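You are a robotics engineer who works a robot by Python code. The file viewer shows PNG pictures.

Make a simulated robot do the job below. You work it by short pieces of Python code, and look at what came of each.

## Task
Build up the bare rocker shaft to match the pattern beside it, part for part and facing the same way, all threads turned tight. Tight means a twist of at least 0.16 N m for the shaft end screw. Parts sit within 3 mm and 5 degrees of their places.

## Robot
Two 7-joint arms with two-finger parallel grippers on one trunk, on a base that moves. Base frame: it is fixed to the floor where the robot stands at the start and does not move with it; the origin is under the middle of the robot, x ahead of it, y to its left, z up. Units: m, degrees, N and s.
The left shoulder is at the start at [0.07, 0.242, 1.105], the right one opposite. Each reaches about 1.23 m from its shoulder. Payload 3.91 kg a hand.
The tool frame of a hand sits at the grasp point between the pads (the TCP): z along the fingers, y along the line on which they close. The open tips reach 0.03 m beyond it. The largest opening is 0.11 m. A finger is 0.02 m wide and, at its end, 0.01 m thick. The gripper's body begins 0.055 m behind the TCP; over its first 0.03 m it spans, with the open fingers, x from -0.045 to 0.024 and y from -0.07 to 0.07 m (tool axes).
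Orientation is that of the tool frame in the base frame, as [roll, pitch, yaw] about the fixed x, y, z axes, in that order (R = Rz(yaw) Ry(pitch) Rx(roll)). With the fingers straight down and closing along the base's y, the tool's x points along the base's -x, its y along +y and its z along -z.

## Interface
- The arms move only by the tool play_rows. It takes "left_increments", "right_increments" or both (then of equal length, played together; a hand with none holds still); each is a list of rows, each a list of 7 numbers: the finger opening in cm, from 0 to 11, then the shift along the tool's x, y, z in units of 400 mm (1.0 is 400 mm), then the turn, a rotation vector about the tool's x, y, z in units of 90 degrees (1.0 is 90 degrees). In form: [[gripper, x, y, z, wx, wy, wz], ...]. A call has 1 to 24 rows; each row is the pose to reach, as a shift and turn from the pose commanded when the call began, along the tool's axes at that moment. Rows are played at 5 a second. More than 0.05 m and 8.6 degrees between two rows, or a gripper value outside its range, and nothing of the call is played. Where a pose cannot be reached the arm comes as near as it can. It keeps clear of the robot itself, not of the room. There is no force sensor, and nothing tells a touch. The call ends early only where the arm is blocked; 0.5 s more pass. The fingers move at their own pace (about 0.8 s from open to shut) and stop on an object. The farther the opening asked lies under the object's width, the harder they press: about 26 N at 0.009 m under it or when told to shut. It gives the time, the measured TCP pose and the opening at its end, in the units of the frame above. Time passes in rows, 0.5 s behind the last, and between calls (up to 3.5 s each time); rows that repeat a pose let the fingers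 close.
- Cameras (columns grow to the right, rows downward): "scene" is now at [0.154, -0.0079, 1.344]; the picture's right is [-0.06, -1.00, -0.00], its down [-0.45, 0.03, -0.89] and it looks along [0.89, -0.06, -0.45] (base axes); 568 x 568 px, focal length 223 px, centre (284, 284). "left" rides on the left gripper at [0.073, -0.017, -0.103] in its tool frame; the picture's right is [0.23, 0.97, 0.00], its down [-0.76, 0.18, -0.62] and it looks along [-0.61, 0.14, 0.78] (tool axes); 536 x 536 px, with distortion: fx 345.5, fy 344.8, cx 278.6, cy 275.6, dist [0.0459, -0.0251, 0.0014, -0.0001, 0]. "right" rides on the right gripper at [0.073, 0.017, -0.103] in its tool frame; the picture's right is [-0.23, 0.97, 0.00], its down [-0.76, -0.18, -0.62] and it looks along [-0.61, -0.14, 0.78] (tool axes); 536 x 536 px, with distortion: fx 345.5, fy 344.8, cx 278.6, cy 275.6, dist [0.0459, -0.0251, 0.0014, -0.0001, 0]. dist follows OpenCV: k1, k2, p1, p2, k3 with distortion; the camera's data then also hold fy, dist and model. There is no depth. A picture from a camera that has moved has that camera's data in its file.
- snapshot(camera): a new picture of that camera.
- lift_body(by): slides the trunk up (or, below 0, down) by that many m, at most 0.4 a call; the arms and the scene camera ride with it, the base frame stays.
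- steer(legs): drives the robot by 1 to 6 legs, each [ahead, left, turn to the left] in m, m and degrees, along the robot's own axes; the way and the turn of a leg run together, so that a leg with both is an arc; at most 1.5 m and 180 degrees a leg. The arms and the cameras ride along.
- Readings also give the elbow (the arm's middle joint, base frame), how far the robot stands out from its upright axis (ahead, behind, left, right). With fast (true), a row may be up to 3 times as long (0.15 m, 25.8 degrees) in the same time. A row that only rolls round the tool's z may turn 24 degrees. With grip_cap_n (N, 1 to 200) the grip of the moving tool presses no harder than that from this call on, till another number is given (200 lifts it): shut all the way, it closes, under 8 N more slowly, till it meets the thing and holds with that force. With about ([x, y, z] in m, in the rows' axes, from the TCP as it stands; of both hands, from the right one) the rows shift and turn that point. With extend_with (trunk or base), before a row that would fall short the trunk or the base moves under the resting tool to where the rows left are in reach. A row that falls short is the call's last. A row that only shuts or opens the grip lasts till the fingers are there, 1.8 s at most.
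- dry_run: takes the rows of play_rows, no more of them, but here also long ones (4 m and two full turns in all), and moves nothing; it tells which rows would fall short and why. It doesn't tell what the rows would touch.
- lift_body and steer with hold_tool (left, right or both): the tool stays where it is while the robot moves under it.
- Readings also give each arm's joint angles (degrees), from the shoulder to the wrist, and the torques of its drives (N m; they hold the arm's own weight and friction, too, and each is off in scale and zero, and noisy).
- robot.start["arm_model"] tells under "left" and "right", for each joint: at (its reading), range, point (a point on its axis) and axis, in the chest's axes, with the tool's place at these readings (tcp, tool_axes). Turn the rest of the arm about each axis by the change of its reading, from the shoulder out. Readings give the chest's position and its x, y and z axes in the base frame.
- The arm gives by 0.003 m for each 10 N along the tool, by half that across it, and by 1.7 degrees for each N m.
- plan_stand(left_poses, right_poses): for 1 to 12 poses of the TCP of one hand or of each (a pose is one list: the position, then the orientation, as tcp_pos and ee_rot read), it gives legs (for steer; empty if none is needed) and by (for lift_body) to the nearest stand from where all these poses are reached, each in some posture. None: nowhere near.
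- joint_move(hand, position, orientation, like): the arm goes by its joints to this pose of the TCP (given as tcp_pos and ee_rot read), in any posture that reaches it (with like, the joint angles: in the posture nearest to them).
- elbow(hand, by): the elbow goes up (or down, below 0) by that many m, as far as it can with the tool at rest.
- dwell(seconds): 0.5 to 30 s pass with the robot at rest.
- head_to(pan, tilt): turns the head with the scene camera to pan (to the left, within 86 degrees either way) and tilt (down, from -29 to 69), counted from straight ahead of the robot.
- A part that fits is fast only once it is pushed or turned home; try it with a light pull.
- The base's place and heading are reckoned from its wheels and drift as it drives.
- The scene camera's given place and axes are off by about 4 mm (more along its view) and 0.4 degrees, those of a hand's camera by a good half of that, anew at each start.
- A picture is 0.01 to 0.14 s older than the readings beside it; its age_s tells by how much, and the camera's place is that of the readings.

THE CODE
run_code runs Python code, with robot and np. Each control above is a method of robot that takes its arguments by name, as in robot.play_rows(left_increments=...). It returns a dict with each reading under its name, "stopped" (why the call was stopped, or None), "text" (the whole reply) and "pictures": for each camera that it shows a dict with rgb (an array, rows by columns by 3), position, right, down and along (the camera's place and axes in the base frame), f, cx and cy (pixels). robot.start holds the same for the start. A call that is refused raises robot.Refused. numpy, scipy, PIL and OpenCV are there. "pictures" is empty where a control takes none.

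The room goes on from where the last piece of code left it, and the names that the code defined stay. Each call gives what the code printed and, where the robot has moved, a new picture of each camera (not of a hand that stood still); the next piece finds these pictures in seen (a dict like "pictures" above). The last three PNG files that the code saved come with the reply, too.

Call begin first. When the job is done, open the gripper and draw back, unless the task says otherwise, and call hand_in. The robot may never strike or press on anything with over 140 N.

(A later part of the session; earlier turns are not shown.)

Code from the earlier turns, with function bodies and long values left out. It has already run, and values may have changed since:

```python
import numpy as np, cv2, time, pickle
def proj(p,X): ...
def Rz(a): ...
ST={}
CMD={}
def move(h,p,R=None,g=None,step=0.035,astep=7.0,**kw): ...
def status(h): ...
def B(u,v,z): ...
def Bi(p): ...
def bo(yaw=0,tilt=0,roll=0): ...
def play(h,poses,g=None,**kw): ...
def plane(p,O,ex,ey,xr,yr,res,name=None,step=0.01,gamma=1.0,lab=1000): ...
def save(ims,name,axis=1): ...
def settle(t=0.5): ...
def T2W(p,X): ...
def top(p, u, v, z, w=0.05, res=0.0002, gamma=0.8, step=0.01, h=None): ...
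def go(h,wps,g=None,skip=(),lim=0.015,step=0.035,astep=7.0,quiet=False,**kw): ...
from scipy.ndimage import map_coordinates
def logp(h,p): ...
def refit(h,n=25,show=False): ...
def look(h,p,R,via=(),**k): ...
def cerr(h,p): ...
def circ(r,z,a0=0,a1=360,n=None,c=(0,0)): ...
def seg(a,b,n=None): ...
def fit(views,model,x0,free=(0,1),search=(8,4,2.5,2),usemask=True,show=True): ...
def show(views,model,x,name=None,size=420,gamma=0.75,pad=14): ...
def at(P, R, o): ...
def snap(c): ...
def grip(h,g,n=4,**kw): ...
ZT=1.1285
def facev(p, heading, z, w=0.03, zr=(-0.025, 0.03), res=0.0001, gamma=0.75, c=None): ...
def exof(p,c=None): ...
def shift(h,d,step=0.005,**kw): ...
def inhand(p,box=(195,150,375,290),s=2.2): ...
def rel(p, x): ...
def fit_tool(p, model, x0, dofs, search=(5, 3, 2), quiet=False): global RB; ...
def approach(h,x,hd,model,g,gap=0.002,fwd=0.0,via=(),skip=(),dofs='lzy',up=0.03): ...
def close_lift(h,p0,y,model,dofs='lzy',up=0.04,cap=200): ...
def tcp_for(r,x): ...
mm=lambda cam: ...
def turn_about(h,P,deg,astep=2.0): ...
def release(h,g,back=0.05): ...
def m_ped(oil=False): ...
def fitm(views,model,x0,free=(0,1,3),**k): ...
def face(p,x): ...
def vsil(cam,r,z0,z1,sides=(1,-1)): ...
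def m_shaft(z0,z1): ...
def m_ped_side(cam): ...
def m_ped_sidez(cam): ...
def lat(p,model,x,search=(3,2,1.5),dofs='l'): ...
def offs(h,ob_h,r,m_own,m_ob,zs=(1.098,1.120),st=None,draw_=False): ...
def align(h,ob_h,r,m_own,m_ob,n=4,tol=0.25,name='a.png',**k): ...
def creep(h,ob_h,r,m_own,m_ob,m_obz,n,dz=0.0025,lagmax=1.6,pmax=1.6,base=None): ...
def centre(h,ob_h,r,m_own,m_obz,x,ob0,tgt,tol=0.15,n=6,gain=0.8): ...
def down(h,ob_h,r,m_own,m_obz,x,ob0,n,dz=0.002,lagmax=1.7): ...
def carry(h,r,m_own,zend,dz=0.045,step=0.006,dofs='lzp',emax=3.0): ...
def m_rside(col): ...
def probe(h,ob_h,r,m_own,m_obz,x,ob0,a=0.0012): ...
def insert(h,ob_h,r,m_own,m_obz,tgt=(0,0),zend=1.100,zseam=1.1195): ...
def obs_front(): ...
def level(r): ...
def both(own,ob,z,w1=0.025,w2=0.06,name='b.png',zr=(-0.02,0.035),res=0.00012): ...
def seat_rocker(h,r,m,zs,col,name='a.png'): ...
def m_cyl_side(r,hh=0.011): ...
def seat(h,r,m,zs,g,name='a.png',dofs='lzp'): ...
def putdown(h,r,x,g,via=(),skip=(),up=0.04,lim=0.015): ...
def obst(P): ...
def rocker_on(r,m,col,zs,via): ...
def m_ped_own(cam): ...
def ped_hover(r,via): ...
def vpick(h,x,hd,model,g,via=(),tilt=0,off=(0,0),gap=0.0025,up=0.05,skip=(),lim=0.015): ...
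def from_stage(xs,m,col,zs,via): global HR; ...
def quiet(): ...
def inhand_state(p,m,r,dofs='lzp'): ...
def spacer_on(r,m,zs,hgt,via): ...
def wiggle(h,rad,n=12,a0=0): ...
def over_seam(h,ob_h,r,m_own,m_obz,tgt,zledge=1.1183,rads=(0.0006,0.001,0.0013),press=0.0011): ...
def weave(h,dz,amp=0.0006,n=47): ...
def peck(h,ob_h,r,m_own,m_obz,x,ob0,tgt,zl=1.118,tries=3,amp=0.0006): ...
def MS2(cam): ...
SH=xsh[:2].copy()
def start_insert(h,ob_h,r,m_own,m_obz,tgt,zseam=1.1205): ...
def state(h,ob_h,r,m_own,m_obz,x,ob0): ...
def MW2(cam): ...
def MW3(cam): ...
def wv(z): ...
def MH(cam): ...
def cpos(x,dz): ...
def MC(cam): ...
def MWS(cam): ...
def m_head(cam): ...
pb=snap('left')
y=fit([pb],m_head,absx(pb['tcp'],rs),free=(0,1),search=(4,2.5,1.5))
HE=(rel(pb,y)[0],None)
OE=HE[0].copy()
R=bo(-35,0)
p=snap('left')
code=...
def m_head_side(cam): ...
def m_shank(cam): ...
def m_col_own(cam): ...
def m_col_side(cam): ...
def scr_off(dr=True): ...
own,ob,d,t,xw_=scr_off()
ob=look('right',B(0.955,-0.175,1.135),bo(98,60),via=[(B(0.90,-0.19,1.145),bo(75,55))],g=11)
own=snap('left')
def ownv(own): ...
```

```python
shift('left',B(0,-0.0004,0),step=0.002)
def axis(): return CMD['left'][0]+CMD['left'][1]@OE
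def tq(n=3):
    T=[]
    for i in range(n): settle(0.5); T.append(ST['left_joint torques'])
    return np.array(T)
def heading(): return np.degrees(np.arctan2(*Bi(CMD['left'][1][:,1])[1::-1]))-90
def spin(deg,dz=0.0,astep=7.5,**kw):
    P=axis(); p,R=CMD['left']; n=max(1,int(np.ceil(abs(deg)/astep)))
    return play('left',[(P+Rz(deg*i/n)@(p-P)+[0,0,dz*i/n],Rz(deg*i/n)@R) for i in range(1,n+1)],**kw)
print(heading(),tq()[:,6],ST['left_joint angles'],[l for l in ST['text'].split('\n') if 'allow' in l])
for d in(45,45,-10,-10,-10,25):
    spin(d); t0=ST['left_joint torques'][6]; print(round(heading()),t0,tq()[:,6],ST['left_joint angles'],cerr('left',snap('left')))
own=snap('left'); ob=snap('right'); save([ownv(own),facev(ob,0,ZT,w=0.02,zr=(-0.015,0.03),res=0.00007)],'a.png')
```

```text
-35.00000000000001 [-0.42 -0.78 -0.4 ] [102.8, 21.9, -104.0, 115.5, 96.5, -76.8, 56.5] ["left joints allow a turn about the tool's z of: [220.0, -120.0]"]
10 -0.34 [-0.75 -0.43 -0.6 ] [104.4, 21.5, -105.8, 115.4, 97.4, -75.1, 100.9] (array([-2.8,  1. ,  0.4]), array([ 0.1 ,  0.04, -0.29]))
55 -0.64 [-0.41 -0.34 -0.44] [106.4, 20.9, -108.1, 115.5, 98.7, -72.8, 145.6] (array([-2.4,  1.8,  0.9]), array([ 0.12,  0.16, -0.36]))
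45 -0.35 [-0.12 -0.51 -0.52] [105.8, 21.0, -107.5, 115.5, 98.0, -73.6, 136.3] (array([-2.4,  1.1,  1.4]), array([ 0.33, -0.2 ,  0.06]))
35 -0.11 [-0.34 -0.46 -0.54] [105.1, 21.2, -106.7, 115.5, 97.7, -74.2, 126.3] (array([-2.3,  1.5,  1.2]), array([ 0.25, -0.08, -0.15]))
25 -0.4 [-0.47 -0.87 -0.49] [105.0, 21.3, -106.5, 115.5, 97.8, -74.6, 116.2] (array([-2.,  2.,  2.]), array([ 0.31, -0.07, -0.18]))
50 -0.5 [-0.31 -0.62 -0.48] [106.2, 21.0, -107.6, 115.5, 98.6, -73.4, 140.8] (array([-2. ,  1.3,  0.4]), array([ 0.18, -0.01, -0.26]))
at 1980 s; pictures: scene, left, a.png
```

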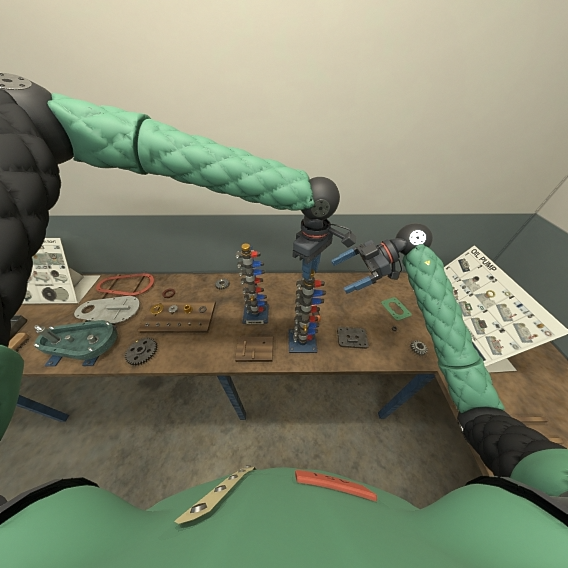

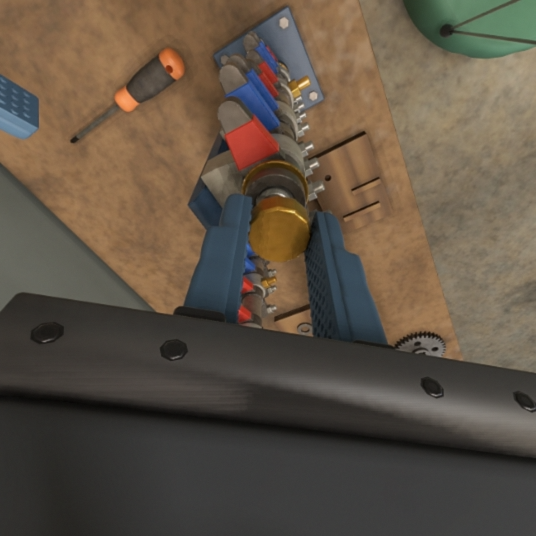

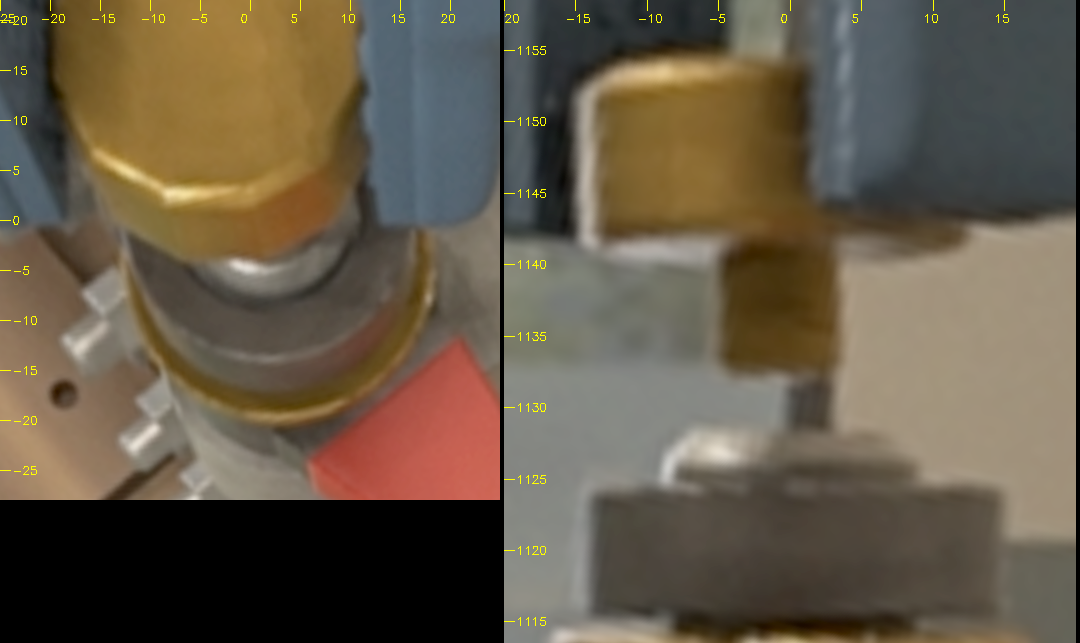

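```python
def shank_meas(z=None,ref=None):
    settle(0.5); ob=snap('right'); ob.update({k:OB0[k] for k in('position','right','down','along','tcp')})
    xs_=fit_tool(ob,m_col_side,[SH[0],SH[1],0,0,0,0],'l',search=(4,2.5,1.5))
    z=axis()[2] if z is None else z
    y=fit_tool(ob,m_shank,[xs_[0],xs_[1],z,0,0,0],'lz',search=(5,3,1.5))
    return (B(*y[:3])-B(*xs_[:3]))@exof(ob)*1000,y[2],ob
OB0=snap('right'); rec=[]; ims=[]
for d in(0,-70,-70,-70,-70,70,70,70,70):
    if d: spin(d,astep=8)
    o,z,ob=shank_meas(); rec.append((heading(),o,z)); print(round(heading())%360,round(o,2),round(z*1000,1),ST['left_joint angles'])
    if len(ims)<5: ims.append(facev(ob,0,ZT,w=0.012,zr=(-0.01,0.02),res=0.0001))
save(ims,'a.png'); rec=np.array(rec)
a=np.radians(rec[:,0]); A=np.stack([np.ones(len(a)),np.cos(a),np.sin(a)],1); c=np.linalg.lstsq(A,rec[:,1],rcond=None)[0]; print(c,rec[:,1]-A@c,Bi(exof(ob)))
```

```text
50 -1.05 1141.6 [106.2, 21.0, -107.6, 115.5, 98.6, -73.4, 140.8]
340 -0.11 1141.0 [103.6, 21.7, -104.8, 115.3, 97.3, -76.3, 71.5]
270 -1.52 1141.2 [101.2, 22.1, -102.4, 115.4, 95.6, -78.6, 1.7]
200 -1.56 1141.7 [99.3, 22.6, -100.1, 115.5, 94.6, -80.4, -67.9]
130 -2.04 1142.0 [97.5, 23.0, -98.3, 115.7, 93.4, -82.0, -137.9]
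200 -1.97 1141.7 [99.0, 22.4, -100.3, 115.3, 94.3, -80.6, -68.4]
270 -1.24 1140.5 [101.1, 22.3, -102.0, 115.4, 95.7, -78.4, 1.5]
340 -0.33 1141.5 [103.5, 21.8, -104.7, 115.4, 97.1, -76.0, 70.9]
50 -0.42 1140.7 [105.9, 21.3, -107.4, 115.6, 98.5, -73.3, 140.8]
[-1.2061  0.8539 -0.0664] [-0.3403  0.2699 -0.3839  0.4243 -0.2318  0.0203 -0.0977  0.0532  0.2861] [0.9965 0.0832 0.    ]
at 2002 s; pictures: scene, a.png
```

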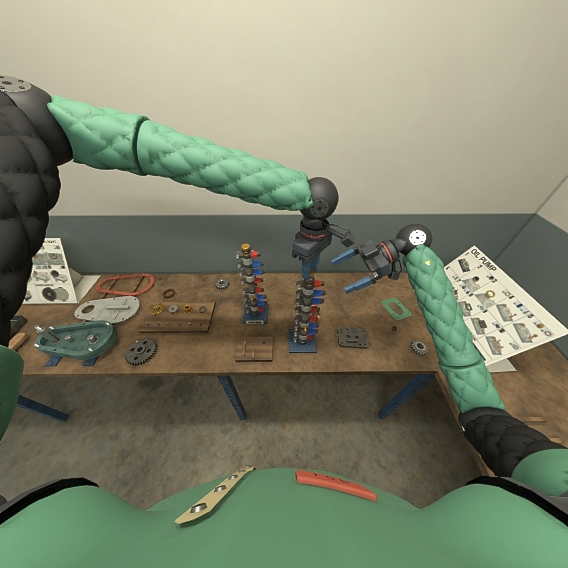

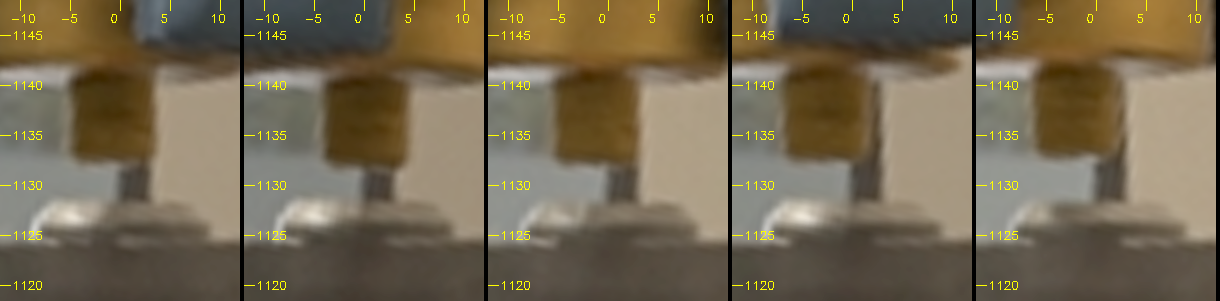

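```python
OE=np.array([0,-0.00015,0.0309]); shift('left',B(0.00065,-0.0013,0),step=0.002)
def m_col_top(cam):
    a=np.degrees(np.arctan2(cam[1],cam[0])); return [circ(0.0166,1.1125,a+35,a+70),circ(0.0166,1.1125,a-70,a-35)]
ims=[]
for d in(-50,-90,-90,90,90):
    spin(d,astep=8); o,z,ob=shank_meas(); own=snap('left'); t=Bi(T2W(own,OE))
    y=fit_tool(own,m_col_top,[t[0],t[1],0,0,0,0],'l',search=(4,2.5,1.5))
    print(round(heading())%360,'obs',round(o,2),round(z*1000,1),'own: shaft is left by',round((B(*y[:3])-B(*t))@own['tcp'][1][:,1]*1000,2))
    if len(ims)<3: ims.append(ownv(own))
save(ims,'a.png')
```

```text
0 obs 0.13 1141.0 own: shaft is left by -4.01
270 obs -0.47 1141.2 own: shaft is left by 1.46
180 obs -1.0 1141.7 own: shaft is left by 3.93
270 obs -0.36 1142.0 own: shaft is left by 2.77
0 obs -0.13 1141.6 own: shaft is left by -3.46
at 2018 s; pictures: scene, left, a.png
```

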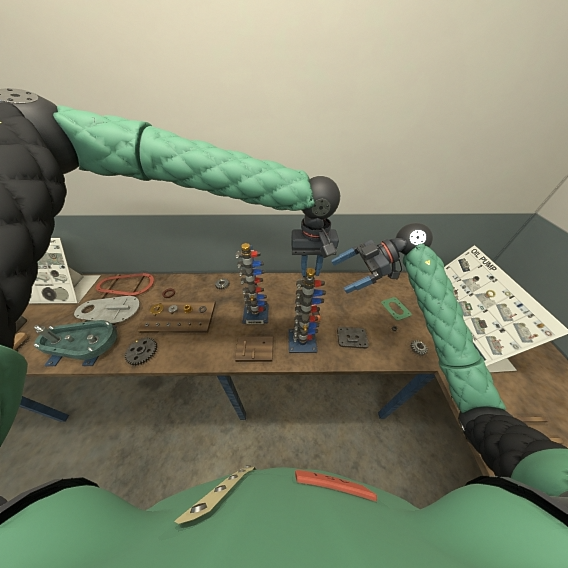

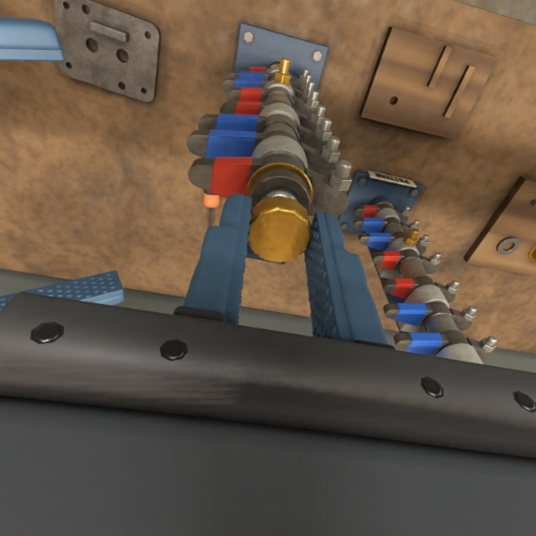

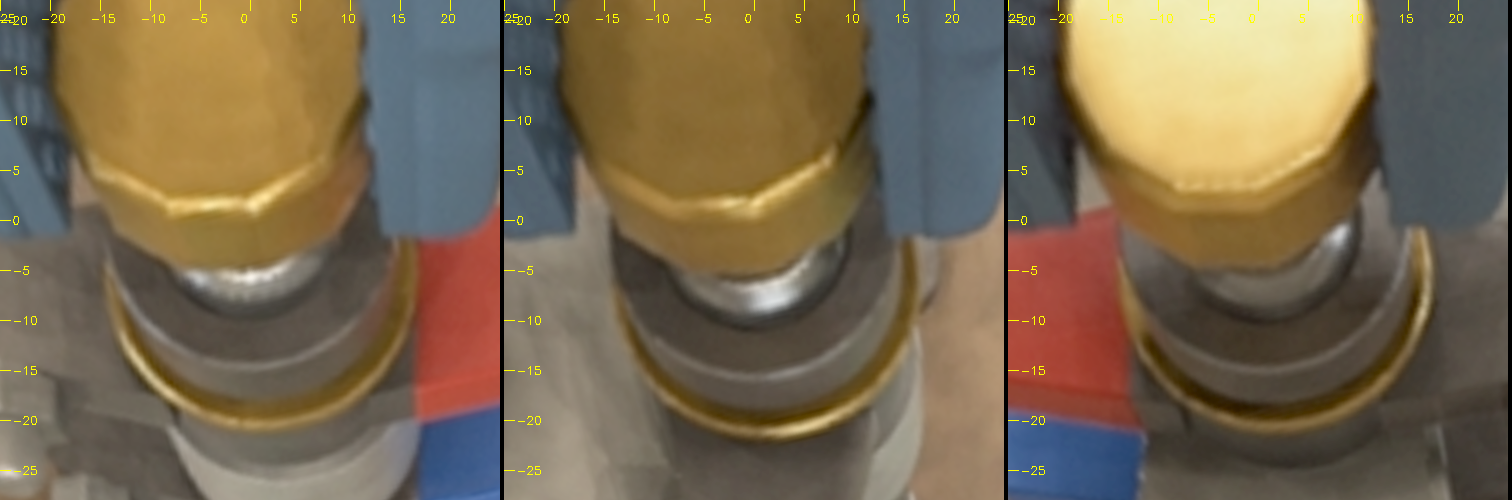

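```python
spin(50,astep=8); shift('left',B(0.0002,0.0002,0),step=0.002)
def sv():
    settle(0.5); ob=snap('right'); ob.update({k:OB0[k] for k in('position','right','down','along','tcp')}); own=snap('left')
    print('hd',round(heading())%360,'z cmd',round(axis()[2]*1000,1),cerr('left',own),ST['left_grip_width'],ST['left_joint torques'])
    return facev(ob,0,ZT,w=0.017,zr=(-0.008,0.028),res=0.0001)
ims=[sv()]
for dz in(0.003,0.002,0.0015):
    shift('left',[0,0,-dz],step=0.001); ims.append(sv())
save(ims,'a.png')
```

```text
hd 50 z cmd 1141.5 (array([-2.6,  0.7,  0.6]), array([ 0.21, -0.15, -0.2 ])) 0.0266 [35.79, -1.49, 22.38, -0.95, 0.26, -0.17, -0.55]
hd 50 z cmd 1138.5 (array([-3.3,  1.5,  0.6]), array([ 0.21, -0.12, -0.16])) 0.0266 [36.11, 1.5, 22.53, -2.34, 0.02, -0.35, -0.44]
hd 50 z cmd 1136.5 (array([-2.9,  1.9,  1.5]), array([ 0.17, -0.17, -0.17])) 0.0266 [36.37, 0.29, 20.79, -0.7, -0.22, -0.56, -0.4]
hd 50 z cmd 1135.0 (array([-1.8,  1.3,  0.6]), array([ 0.06, -0.04, -0.26])) 0.0266 [38.11, 1.56, 22.61, -2.16, -0.48, -0.62, -0.6]
at 2025 s; pictures: scene, left, a.png
```

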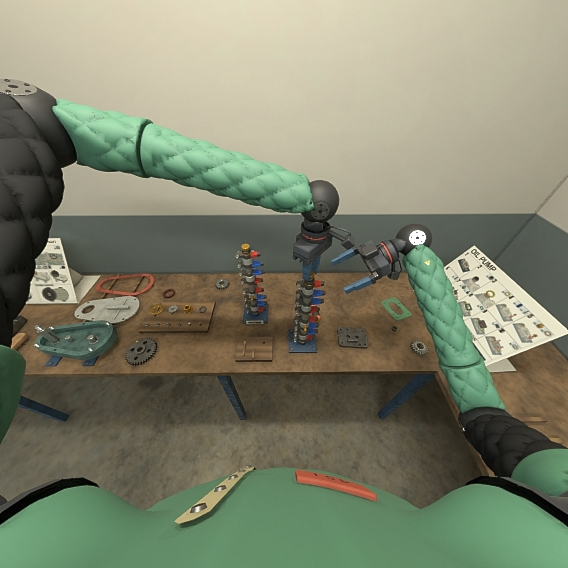

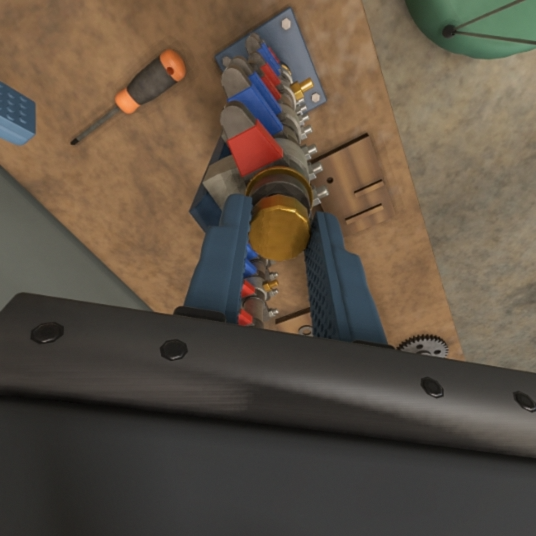

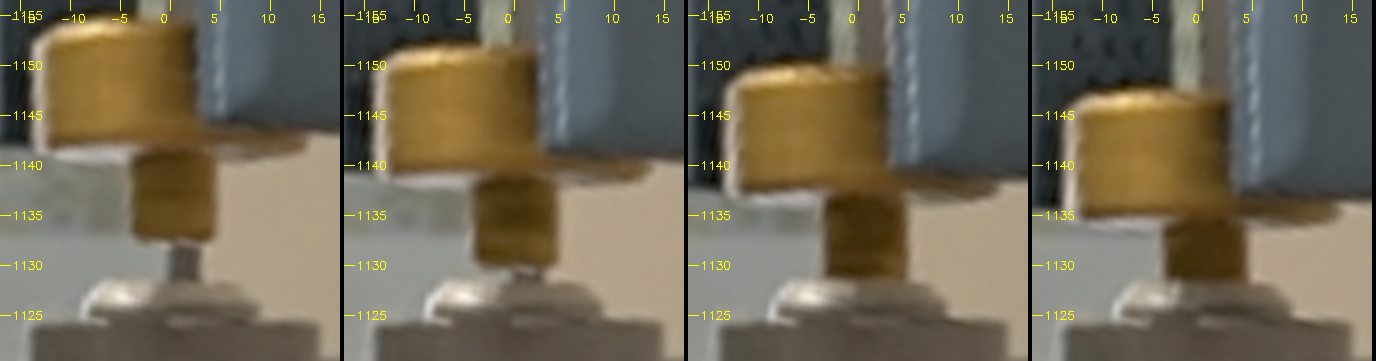

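```python
ims=[]
for dz in(0.001,0.001,0.001):
    shift('left',[0,0,-dz],step=0.001); ims.append(sv())
save(ims,'a.png')
```

```text
hd 50 z cmd 1134.0 (array([-1.8,  1.3,  1.6]), array([ 0.07, -0.15, -0.25])) 0.0266 [36.62, 1.28, 21.01, -1.8, -0.34, -1.03, -0.74]
hd 50 z cmd 1133.0 (array([-1.8,  1.3,  2.6]), array([ 0.17, -0.19, -0.25])) 0.0266 [35.37, 1.62, 19.51, -1.99, -0.56, -0.01, -0.62]
hd 50 z cmd 1132.0 (array([-2.1,  1.9,  4.2]), array([ 0.18, -0.24, -0.28])) 0.0265 [33.91, -1.82, 18.07, -1.16, -0.33, -0.05, -0.33]
at 2028 s; pictures: scene, a.png
```

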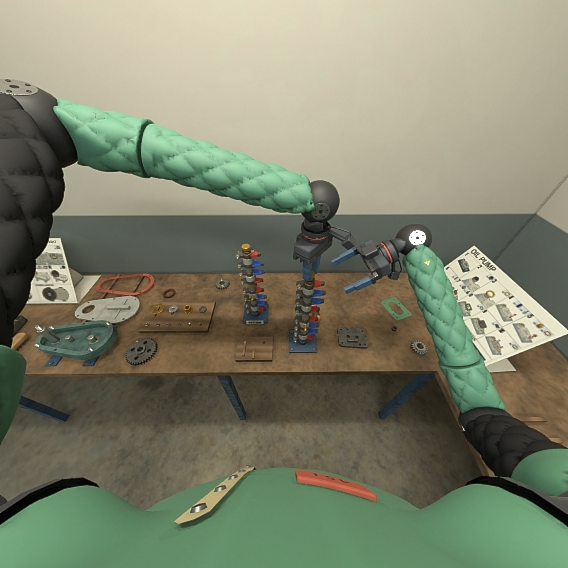

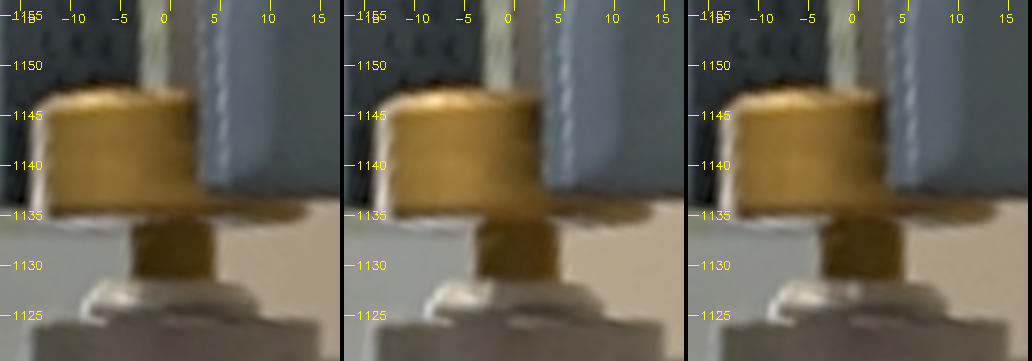

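```python
shift('left',[0,0,0.0016],step=0.001); ims=[sv()]
for k in range(3):
    spin(-70,astep=6); ims.append(sv())
save(ims,'a.png')
```

```text
hd 50 z cmd 1133.6 (array([-2.1,  1.9,  2.6]), array([ 0.14, -0.21, -0.27])) 0.0266 [35.59, 3.5, 20.52, -2.72, -0.33, -0.75, -0.58]
hd 340 z cmd 1133.6 (array([-1.9,  1.5,  1.7]), array([-0.03,  0.09, -0.08])) 0.0266 [35.16, -1.39, 19.93, -0.63, 0.3, -0.38, -0.58]
hd 270 z cmd 1133.6 (array([-2. ,  1.2,  1.3]), array([ 0.2 , -0.06, -0.14])) 0.0266 [35.55, -2.05, 22.21, -0.74, 0.72, -0.1, -0.55]
hd 200 z cmd 1133.6 (array([-1.7,  1.6,  1.3]), array([ 0.15, -0.09,  0.03])) 0.0266 [36.28, -3.61, 22.11, 0.55, 0.72, 0.02, -0.6]
at 2038 s; pictures: scene, left, a.png
```

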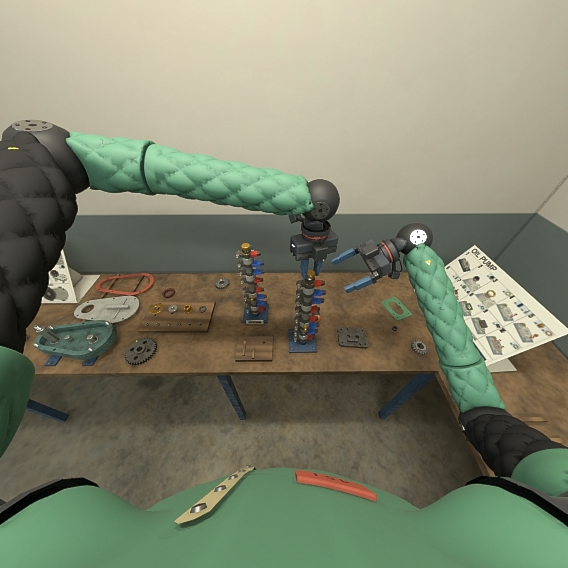

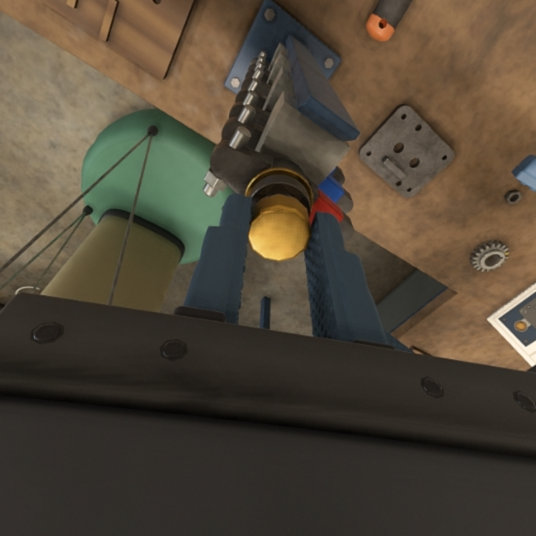

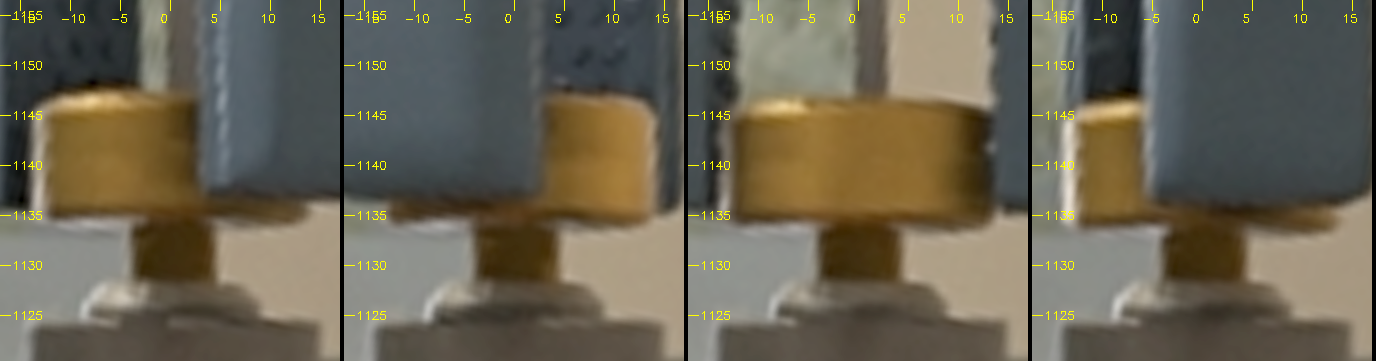

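```python
def m_under(cam):
    a=np.degrees(np.arctan2(cam[1],cam[0]))+180; return [circ(0.0130,0.0002,a+24,a+60,7),circ(0.0130,0.0002,a-60,a-24,7)]
def m_coltop(cam):
    a=np.degrees(np.arctan2(cam[1],cam[0])); return [circ(0.0144,0,a+45,a+70,6),circ(0.0144,0,a-70,a-45,6)]
ZH=[1.1343]
def hz(pic=False):
    settle(0.5); ob=snap('right'); ob.update({k:OB0[k] for k in('position','right','down','along','tcp')})
    y=fit([ob],m_under,[SH[0],SH[1],ZH[0],0,0,0],free=(2,),search=(2.5,1.5),show=False); c=fit([ob],m_coltop,[SH[0],SH[1],1.1243,0,0,0],free=(2,),search=(2.5,1.5),show=False)
    ZH[0]=y[2]; own=snap('left')
    print('hd',round(heading())%360,'head-collar %.2f'%((y[2]-c[2])*1000),'head z %.2f'%(y[2]*1000),'z cmd',round(axis()[2]*1000,1),*cerr('left',own),ST['left_grip_width'],'t7',ST['left_joint torques'][6])
    return facev(ob,0,ZT,w=0.017,zr=(-0.008,0.022),res=0.0001)
ims=[hz()]
spin(-90,dz=-0.0005,astep=6); ims.append(hz()); print(ST['left_joint angles'])
shift('left',[0,0,0.0022],step=0.001); ims.append(hz())
shift('left',[0,0,-0.0015],step=0.001); ims.append(hz())
save(ims,'a.png')
```

```text
hd 200 head-collar 9.75 head z 1133.97 z cmd 1133.6 [-1.7  1.6  1.3] [ 0.15 -0.09  0.03] 0.0266 t7 -0.56
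hd 110 head-collar 9.26 head z 1133.48 z cmd 1133.1 [-1.5  0.7  1.8] [-0.04 -0.1  -0.07] 0.0266 t7 -0.46
[97.5, 22.7, -99.3, 115.3, 92.9, -81.2, -158.0]
hd 110 head-collar 9.18 head z 1133.43 z cmd 1135.3 [-1.6  0.7 -0.4] [-0.06 -0.19 -0.07] 0.0265 t7 -0.5
hd 110 head-collar 9.19 head z 1133.55 z cmd 1133.8 [-1.5  1.   1.2] [-0.15 -0.25 -0.03] 0.0265 t7 -0.55
at 2045 s; pictures: scene, left, a.png
```

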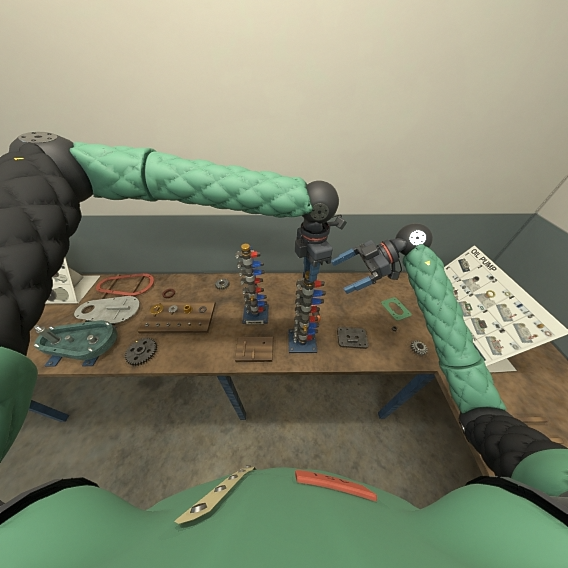

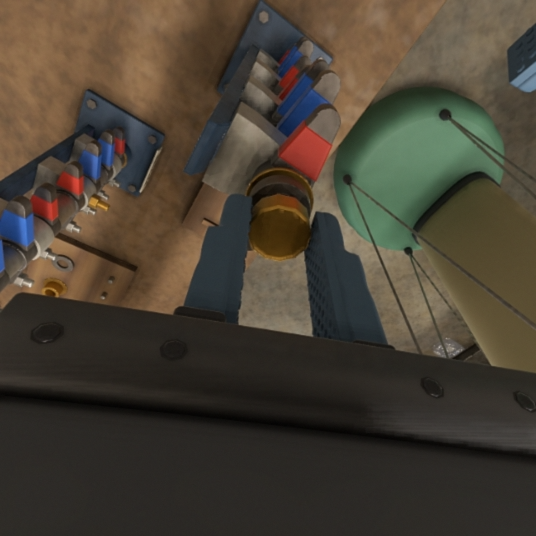

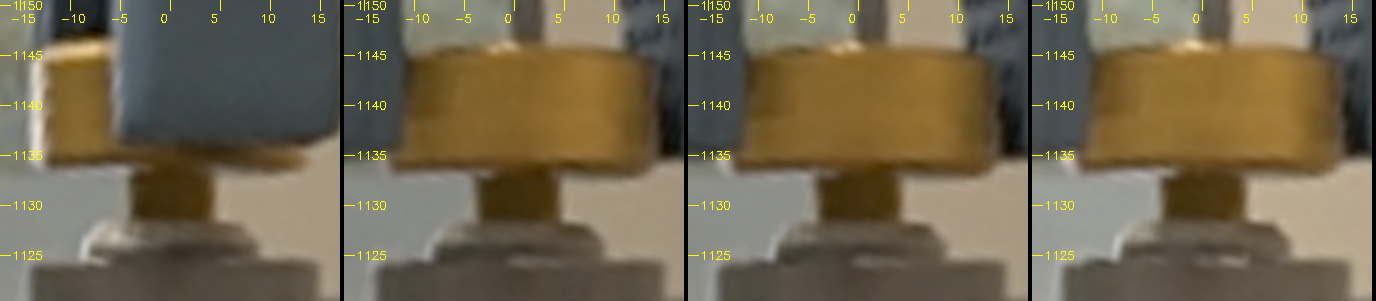

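```python
def rewind(deg=300):
    grip('left',3.9,3,grip_cap_n=200); spin(deg/2,astep=20); spin(deg/2,astep=20); settle(0.5)
    return grip('left',0,5,grip_cap_n=200)
def spin(deg,dz=0.0,astep=7.5,**kw):
    P=axis(); p,R=CMD['left']; n=max(1,int(np.ceil(abs(deg)/min(astep,8.4))))
    return play('left',[(P+Rz(deg*i/n)@(p-P)+[0,0,dz*i/n],Rz(deg*i/n)@R) for i in range(1,n+1)],**kw)
print(rewind()); ims=[hz()]
for k in range(3):
    spin(-100,dz=-0.00055,astep=8); ims.append(hz())
save(ims,'a.png')
```

```text
0.0266
hd 50 head-collar 9.24 head z 1133.51 z cmd 1133.8 [-3.1  0.6  0.3] [ 0.25  0.12 -0.13] 0.0266 t7 -0.29
hd 310 head-collar 8.77 head z 1133.10 z cmd 1133.2 [-3.2  1.2  1.3] [ 0.43  0.02 -0.1 ] 0.0265 t7 -0.39
hd 210 head-collar 8.57 head z 1132.77 z cmd 1132.7 [-1.7  2.1  1.7] [ 0.3  -0.18 -0.29] 0.0265 t7 -0.56
hd 110 head-collar 7.81 head z 1132.26 z cmd 1132.1 [-2.7  0.6  0.7] [-0.08 -0.33 -0.15] 0.0265 t7 -0.41
at 2067 s; pictures: scene, a.png
```

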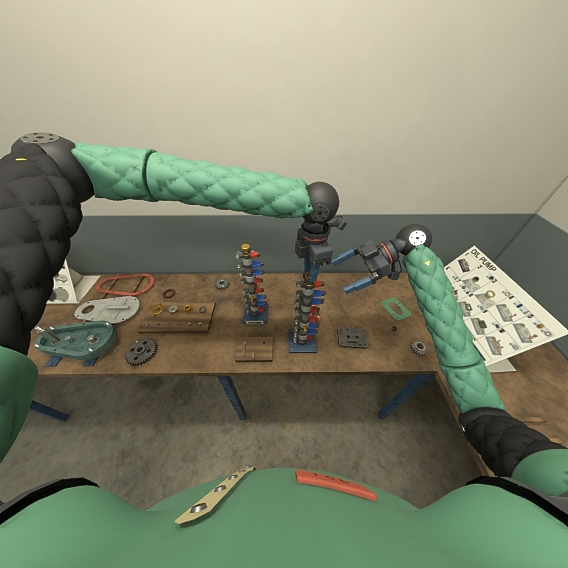

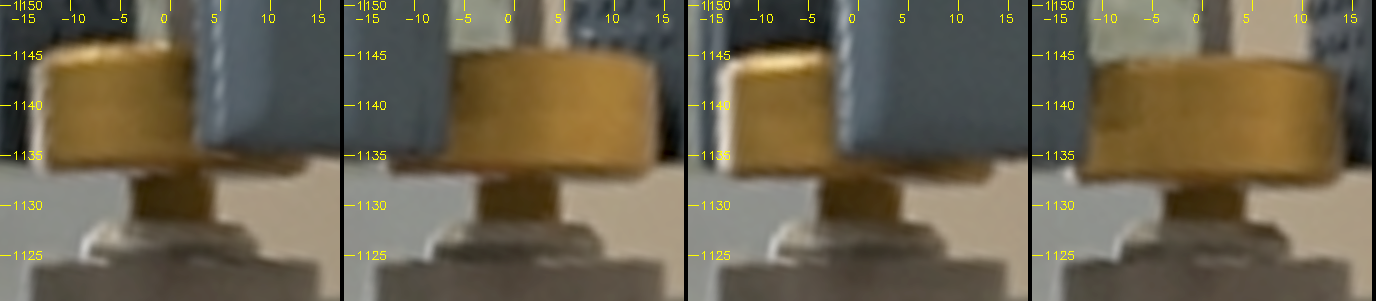

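```python
def rewind(deg=300,cap=10):
    grip('left',3.9,3,grip_cap_n=200); spin(deg/2,astep=20); spin(deg/2,astep=20); settle(0.5)
    return grip('left',0,7,grip_cap_n=cap)
ims=[]
for s_ in range(2):
    print(rewind())
    for k in range(3):
        spin(-100,dz=-0.00042,astep=8); im=hz()
    ims.append(im)
save(ims,'a.png')
```

```text
0.0267
hd 310 head-collar 7.48 head z 1131.85 z cmd 1131.7 [-3.   1.4  0.5] [-0.03  0.03 -0.17] 0.0267 t7 -0.52
hd 210 head-collar 7.12 head z 1131.33 z cmd 1131.3 [-2.2  1.1  1.3] [ 0.17 -0.27 -0.22] 0.0267 t7 -0.79
hd 110 head-collar 6.47 head z 1130.81 z cmd 1130.8 [-2.   1.2  0.9] [ 0.16 -0.33 -0.08] 0.0267 t7 -0.66
0.0268
hd 310 head-collar 6.07 head z 1130.43 z cmd 1130.4 [-2.3  1.   0.9] [ 0.23 -0.11  0.18] 0.0268 t7 -0.59
hd 210 head-collar 5.72 head z 1129.88 z cmd 1130.0 [-2.7  1.6  0.6] [ 0.16  0.03 -0.06] 0.0268 t7 -0.49
hd 110 head-collar 5.19 head z 1129.57 z cmd 1129.6 [-2.8  2.3  0.5] [ 0.14 -0.11 -0.11] 0.0268 t7 -0.55
at 2111 s; pictures: scene, a.png
```

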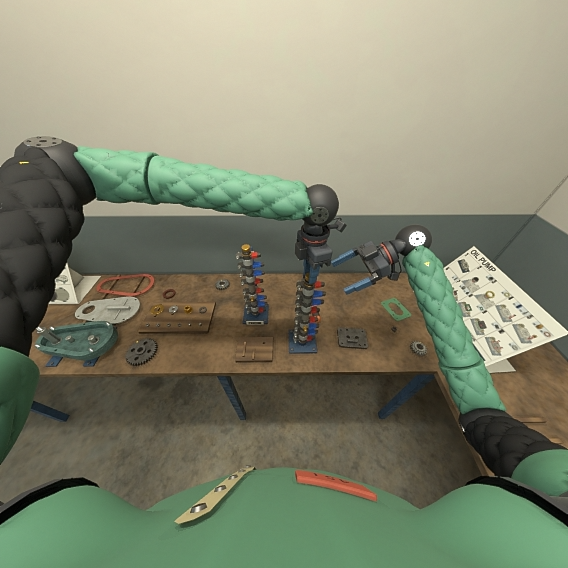

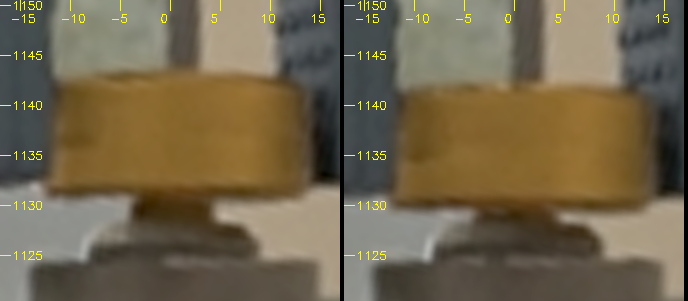

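```python
def phase(own):
    # angle of the head's 12 corners in the hand, from the outline of its top face
    t=T2W(own,OE+[0,0,-0.0108]); R=own['tcp'][1]; f32=cv2.GaussianBlur(own['rgb'].astype(np.float32),(0,0),0.6)
    an=np.radians(np.arange(-62,62.1,1.0))+np.pi+0.2; rr=np.arange(0.011,0.0162,0.00005); out=[]
    for a in an:
        U=proj(own,t+np.outer(rr,R@[np.cos(a),np.sin(a),0])); pr=np.stack([map_coordinates(f32[...,c],[U[:,1],U[:,0]],order=3) for c in range(3)],1)
        yv=(pr[:,0]-pr[:,2])/(pr.sum(1)+20); g=-np.gradient(yv); k=np.argmax(g); out.append(rr[k])
    out=np.array(out); A=np.stack([np.ones(len(an)),np.cos(an),np.sin(an),np.cos(12*an),np.sin(12*an)],1); c=np.linalg.lstsq(A,out,rcond=None)[0]
    return np.degrees(np.arctan2(c[4],c[3]))/12%30,np.hypot(c[3],c[4])*1000
def step_report(n=5):
    T=tq(n)[:,6]; own=snap('left'); ph=phase(own)
    ob=snap('right'); ob.update({k:OB0[k] for k in('position','right','down','along','tcp')}); y=fit([ob],m_under,[SH[0],SH[1],ZH[0],0,0,0],free=(2,),search=(2.5,1.5),show=False); ZH[0]=y[2]
    print('hd',round(heading(),1)%360,'t7 %.2f'%T.mean(),'phase %.1f amp %.2f'%ph,'w',ST['left_grip_width'],'head z %.2f'%(y[2]*1000),'yaw err',cerr('left',own)[1][2]); return T.mean(),ph[0],own
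print(rewind()); t0,ph0,own=step_report(10); ims=[inhand(own,(235,175,325,275),3)]
for k in range(14):
    spin(-20,dz=-0.00008,astep=4); t,ph,own=step_report()
    if abs(t+0.49)>0.2 or abs((ph-ph0+15)%30-15)>3.5: break
ims.append(inhand(own,(235,175,325,275),3)); ims.append(hz()); save(ims,'a.png')
```

```text
0.0271
hd 50.0 t7 -0.54 phase 8.0 amp 0.20 w 0.0271 head z 1129.59 yaw err -0.14
hd 30.0 t7 -0.53 phase 25.7 amp 0.12 w 0.0271 head z 1129.55 yaw err 0.02
hd 30 head-collar 5.33 head z 1129.57 z cmd 1129.5 [-1.8  1.8  1.2] [-0.04 -0.14  0.02] 0.0271 t7 -0.49
at 2133 s; pictures: scene, left, a.png
```

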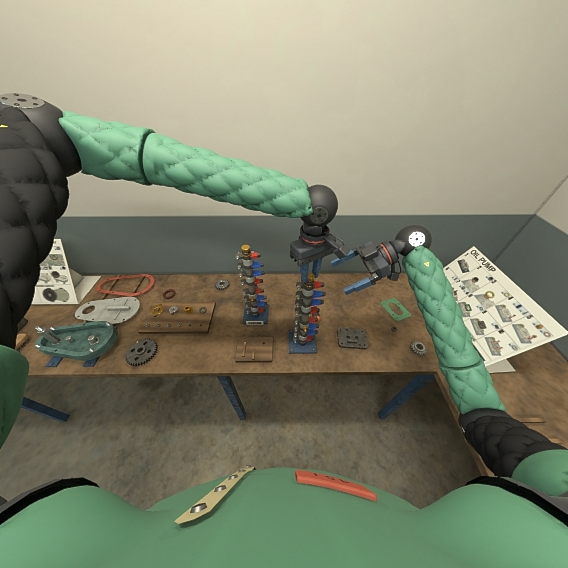

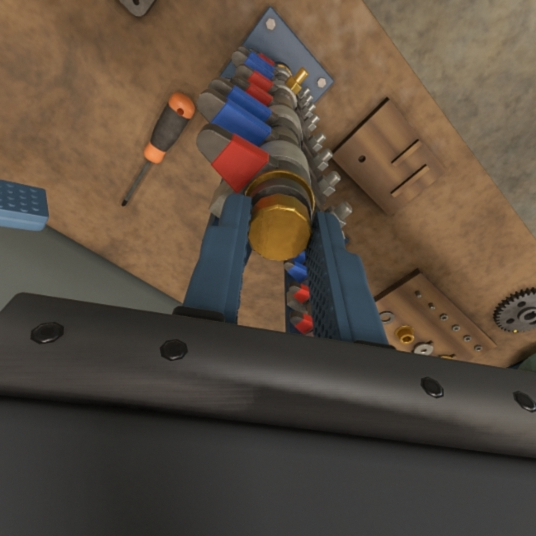

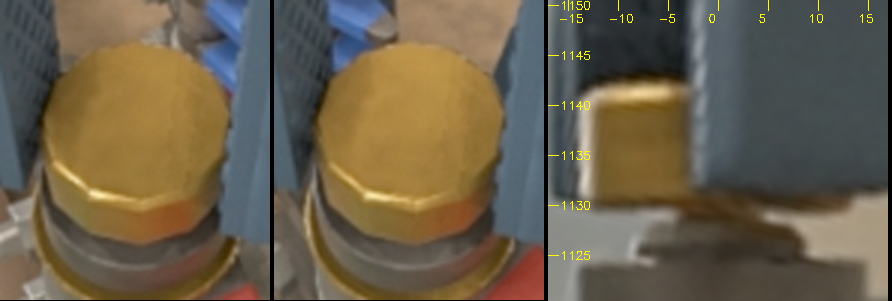

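```python
def phase(own):
    t=T2W(own,OE+[0,0,-0.0005]); R=own['tcp'][1]; f32=cv2.GaussianBlur(own['rgb'].astype(np.float32),(0,0),0.6)
    an=np.radians(np.arange(-52,52.1,1.0))-0.2; rr=np.arange(0.0115,0.0158,0.00005); out=[]
    for a in an:
        U=proj(own,t+np.outer(rr,R@[np.cos(a),np.sin(a),0])); pr=np.stack([map_coordinates(f32[...,c],[U[:,1],U[:,0]],order=3) for c in range(3)],1)
        g=-np.gradient(pr[:,0]-pr[:,2]); out.append(rr[np.argmax(g)])
    out=np.array(out); A=np.stack([np.ones(len(an)),np.cos(an),np.sin(an),np.cos(12*an),np.sin(12*an)],1); c=np.linalg.lstsq(A,out,rcond=None)[0]
    return np.degrees(np.arctan2(c[4],c[3]))/12%30,np.hypot(c[3],c[4])*1000
print([np.round(phase(snap('left')),2) for i in range(3)])
t0,ph0,own=step_report(); ims=[inhand(own,(235,175,325,275),2.5)]
for k in range(13):
    spin(-20,dz=-0.00008,astep=4); t,ph,own=step_report(); ims.append(inhand(own,(235,175,325,275),2.5))
    if abs(t+0.51)>0.2 or abs((ph-ph0+15)%30-15)>4: break
save(ims[:1]+ims[1:][-3:]+[hz()],'a.png')
```

```text
[array([14.69,  0.18]), array([14.85,  0.16]), array([14.8 ,  0.15])]
hd 30.0 t7 -0.60 phase 14.4 amp 0.15 w 0.0271 head z 1129.56 yaw err 0.01
hd 10.0 t7 -0.49 phase 14.4 amp 0.16 w 0.0271 head z 1129.45 yaw err 0.27
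hd 350.0 t7 -0.55 phase 14.9 amp 0.16 w 0.0271 head z 1129.30 yaw err -0.0
hd 330.0 t7 -0.58 phase 13.9 amp 0.15 w 0.0271 head z 1129.20 yaw err 0.14
hd 310.0 t7 -0.45 phase 13.5 amp 0.15 w 0.0271 head z 1129.12 yaw err 0.19
hd 290.0 t7 -0.46 phase 13.6 amp 0.17 w 0.0271 head z 1129.01 yaw err 0.16
hd 270.0 t7 -0.54 phase 13.3 amp 0.15 w 0.0271 head z 1129.01 yaw err 0.1
hd 250.0 t7 -0.57 phase 12.2 amp 0.32 w 0.027 head z 1128.98 yaw err 0.11
hd 230.0 t7 -0.55 phase 12.0 amp 0.36 w 0.027 head z 1128.86 yaw err -0.22
hd 210.0 t7 -0.51 phase 12.5 amp 0.36 w 0.027 head z 1128.76 yaw err -0.08
hd 190.0 t7 -0.46 phase 11.6 amp 0.35 w 0.027 head z 1128.67 yaw err 0.35
hd 170.0 t7 -0.64 phase 29.3 amp 0.14 w 0.027 head z 1128.66 yaw err 0.14
hd 170 head-collar 4.48 head z 1128.65 z cmd 1128.6 [-2.5  1.7  0.9] [0.21 0.11 0.14] 0.027 t7 -0.53
at 2179 s; pictures: scene, left, a.png
```

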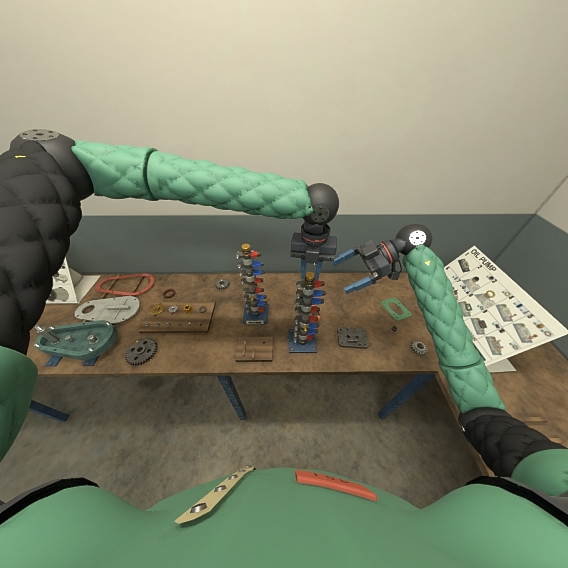

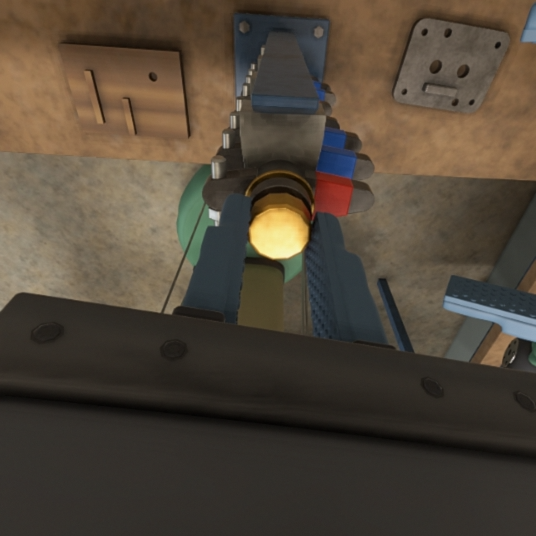

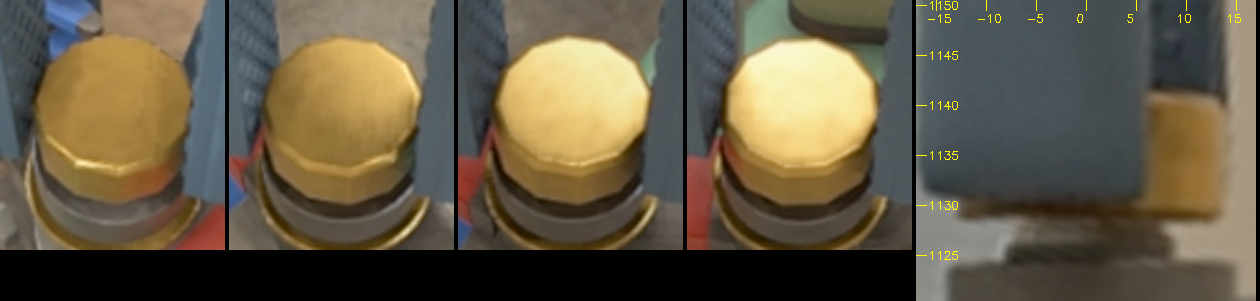

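```python
T=tq(30)[:,6]; print('held',T.mean().round(3),(T.std()/np.sqrt(len(T))).round(3))
grip('left',3.9,3,grip_cap_n=200); T0_=tq(30)[:,6]; print('open',T0_.mean().round(3),(T0_.std()/np.sqrt(len(T0_))).round(3))
own=snap('left'); print(np.round(phase(own),2)); save([inhand(own,(225,165,335,285),3),hz()],'a.png')
```

```text
held -0.587 0.023
open -0.503 0.021
[29.08  0.16]
hd 170 head-collar 4.44 head z 1128.63 z cmd 1128.6 [-1.8  0.9  0.1] [0.24 0.18 0.06] 0.0388 t7 -0.3
at 2211 s; pictures: scene, left, a.png
```

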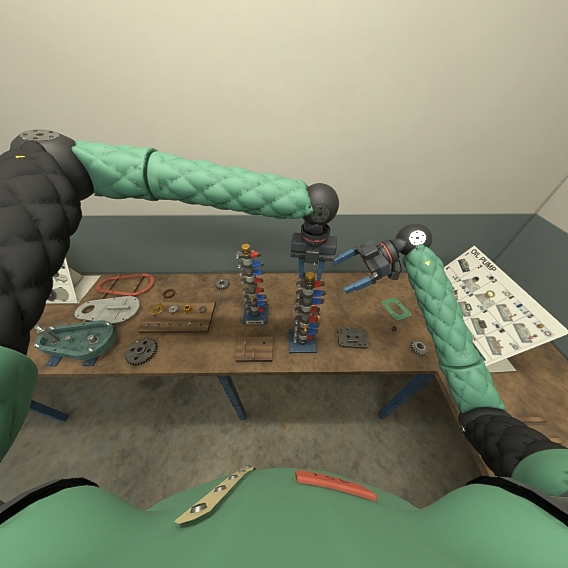

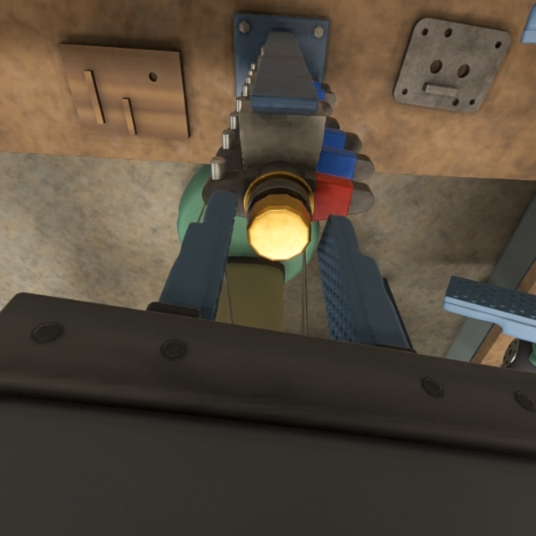

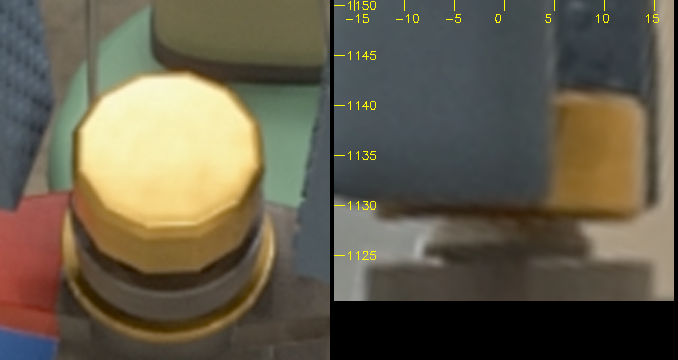

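```python
spin(98); spin(98); settle(0.5); print(heading(),np.round(phase(snap('left')),2)); Z=tq(20)[:,6].mean(); print('zero',Z)
print(grip('left',0,6,grip_cap_n=200)); t0,ph0,own=step_report(12); ims=[inhand(own,(235,175,325,275),2.5)]; h0=heading(); last=ph0; slip=0
for k in range(12):
    spin(-3,astep=1.0); t,ph,own=step_report(12); slip+=-((ph-last+15)%30-15); last=ph
    print('   twist %.2f  hand turned %.0f  head turned %.1f'%(-0.505-t,3*(k+1),3*(k+1)-slip))
    if -0.505-t>0.36: break
ims.append(inhand(own,(235,175,325,275),2.5)); save(ims+[hz()],'a.png')
```

```text
6.000000000000128 [13.28  0.16]
zero -0.4995000000000001
0.0261
hd 6.0 t7 -0.51 phase 15.6 amp 0.18 w 0.0261 head z 1128.64 yaw err -0.1
hd 3.0 t7 -0.76 phase 15.1 amp 0.19 w 0.0261 head z 1128.65 yaw err 0.12
   twist 0.25  hand turned 3  head turned 2.5
hd 0.0 t7 -0.73 phase 13.7 amp 0.18 w 0.0267 head z 1128.58 yaw err 0.32
   twist 0.22  hand turned 6  head turned 4.1
hd 357.0 t7 -0.77 phase 12.6 amp 0.17 w 0.0266 head z 1128.57 yaw err 0.1
   twist 0.26  hand turned 9  head turned 6.0
hd 354.0 t7 -0.72 phase 11.8 amp 0.16 w 0.0262 head z 1128.60 yaw err 0.43
   twist 0.21  hand turned 12  head turned 8.3
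hd 351.0 t7 -0.93 phase 9.4 amp 0.17 w 0.0262 head z 1128.51 yaw err 0.02
   twist 0.42  hand turned 15  head turned 8.8
hd 351 head-collar 4.37 head z 1128.55 z cmd 1128.6 [-2.5  1.1  0.7] [0.16 0.12 0.02] 0.0262 t7 -0.86
at 2271 s; pictures: scene, left, a.png
```

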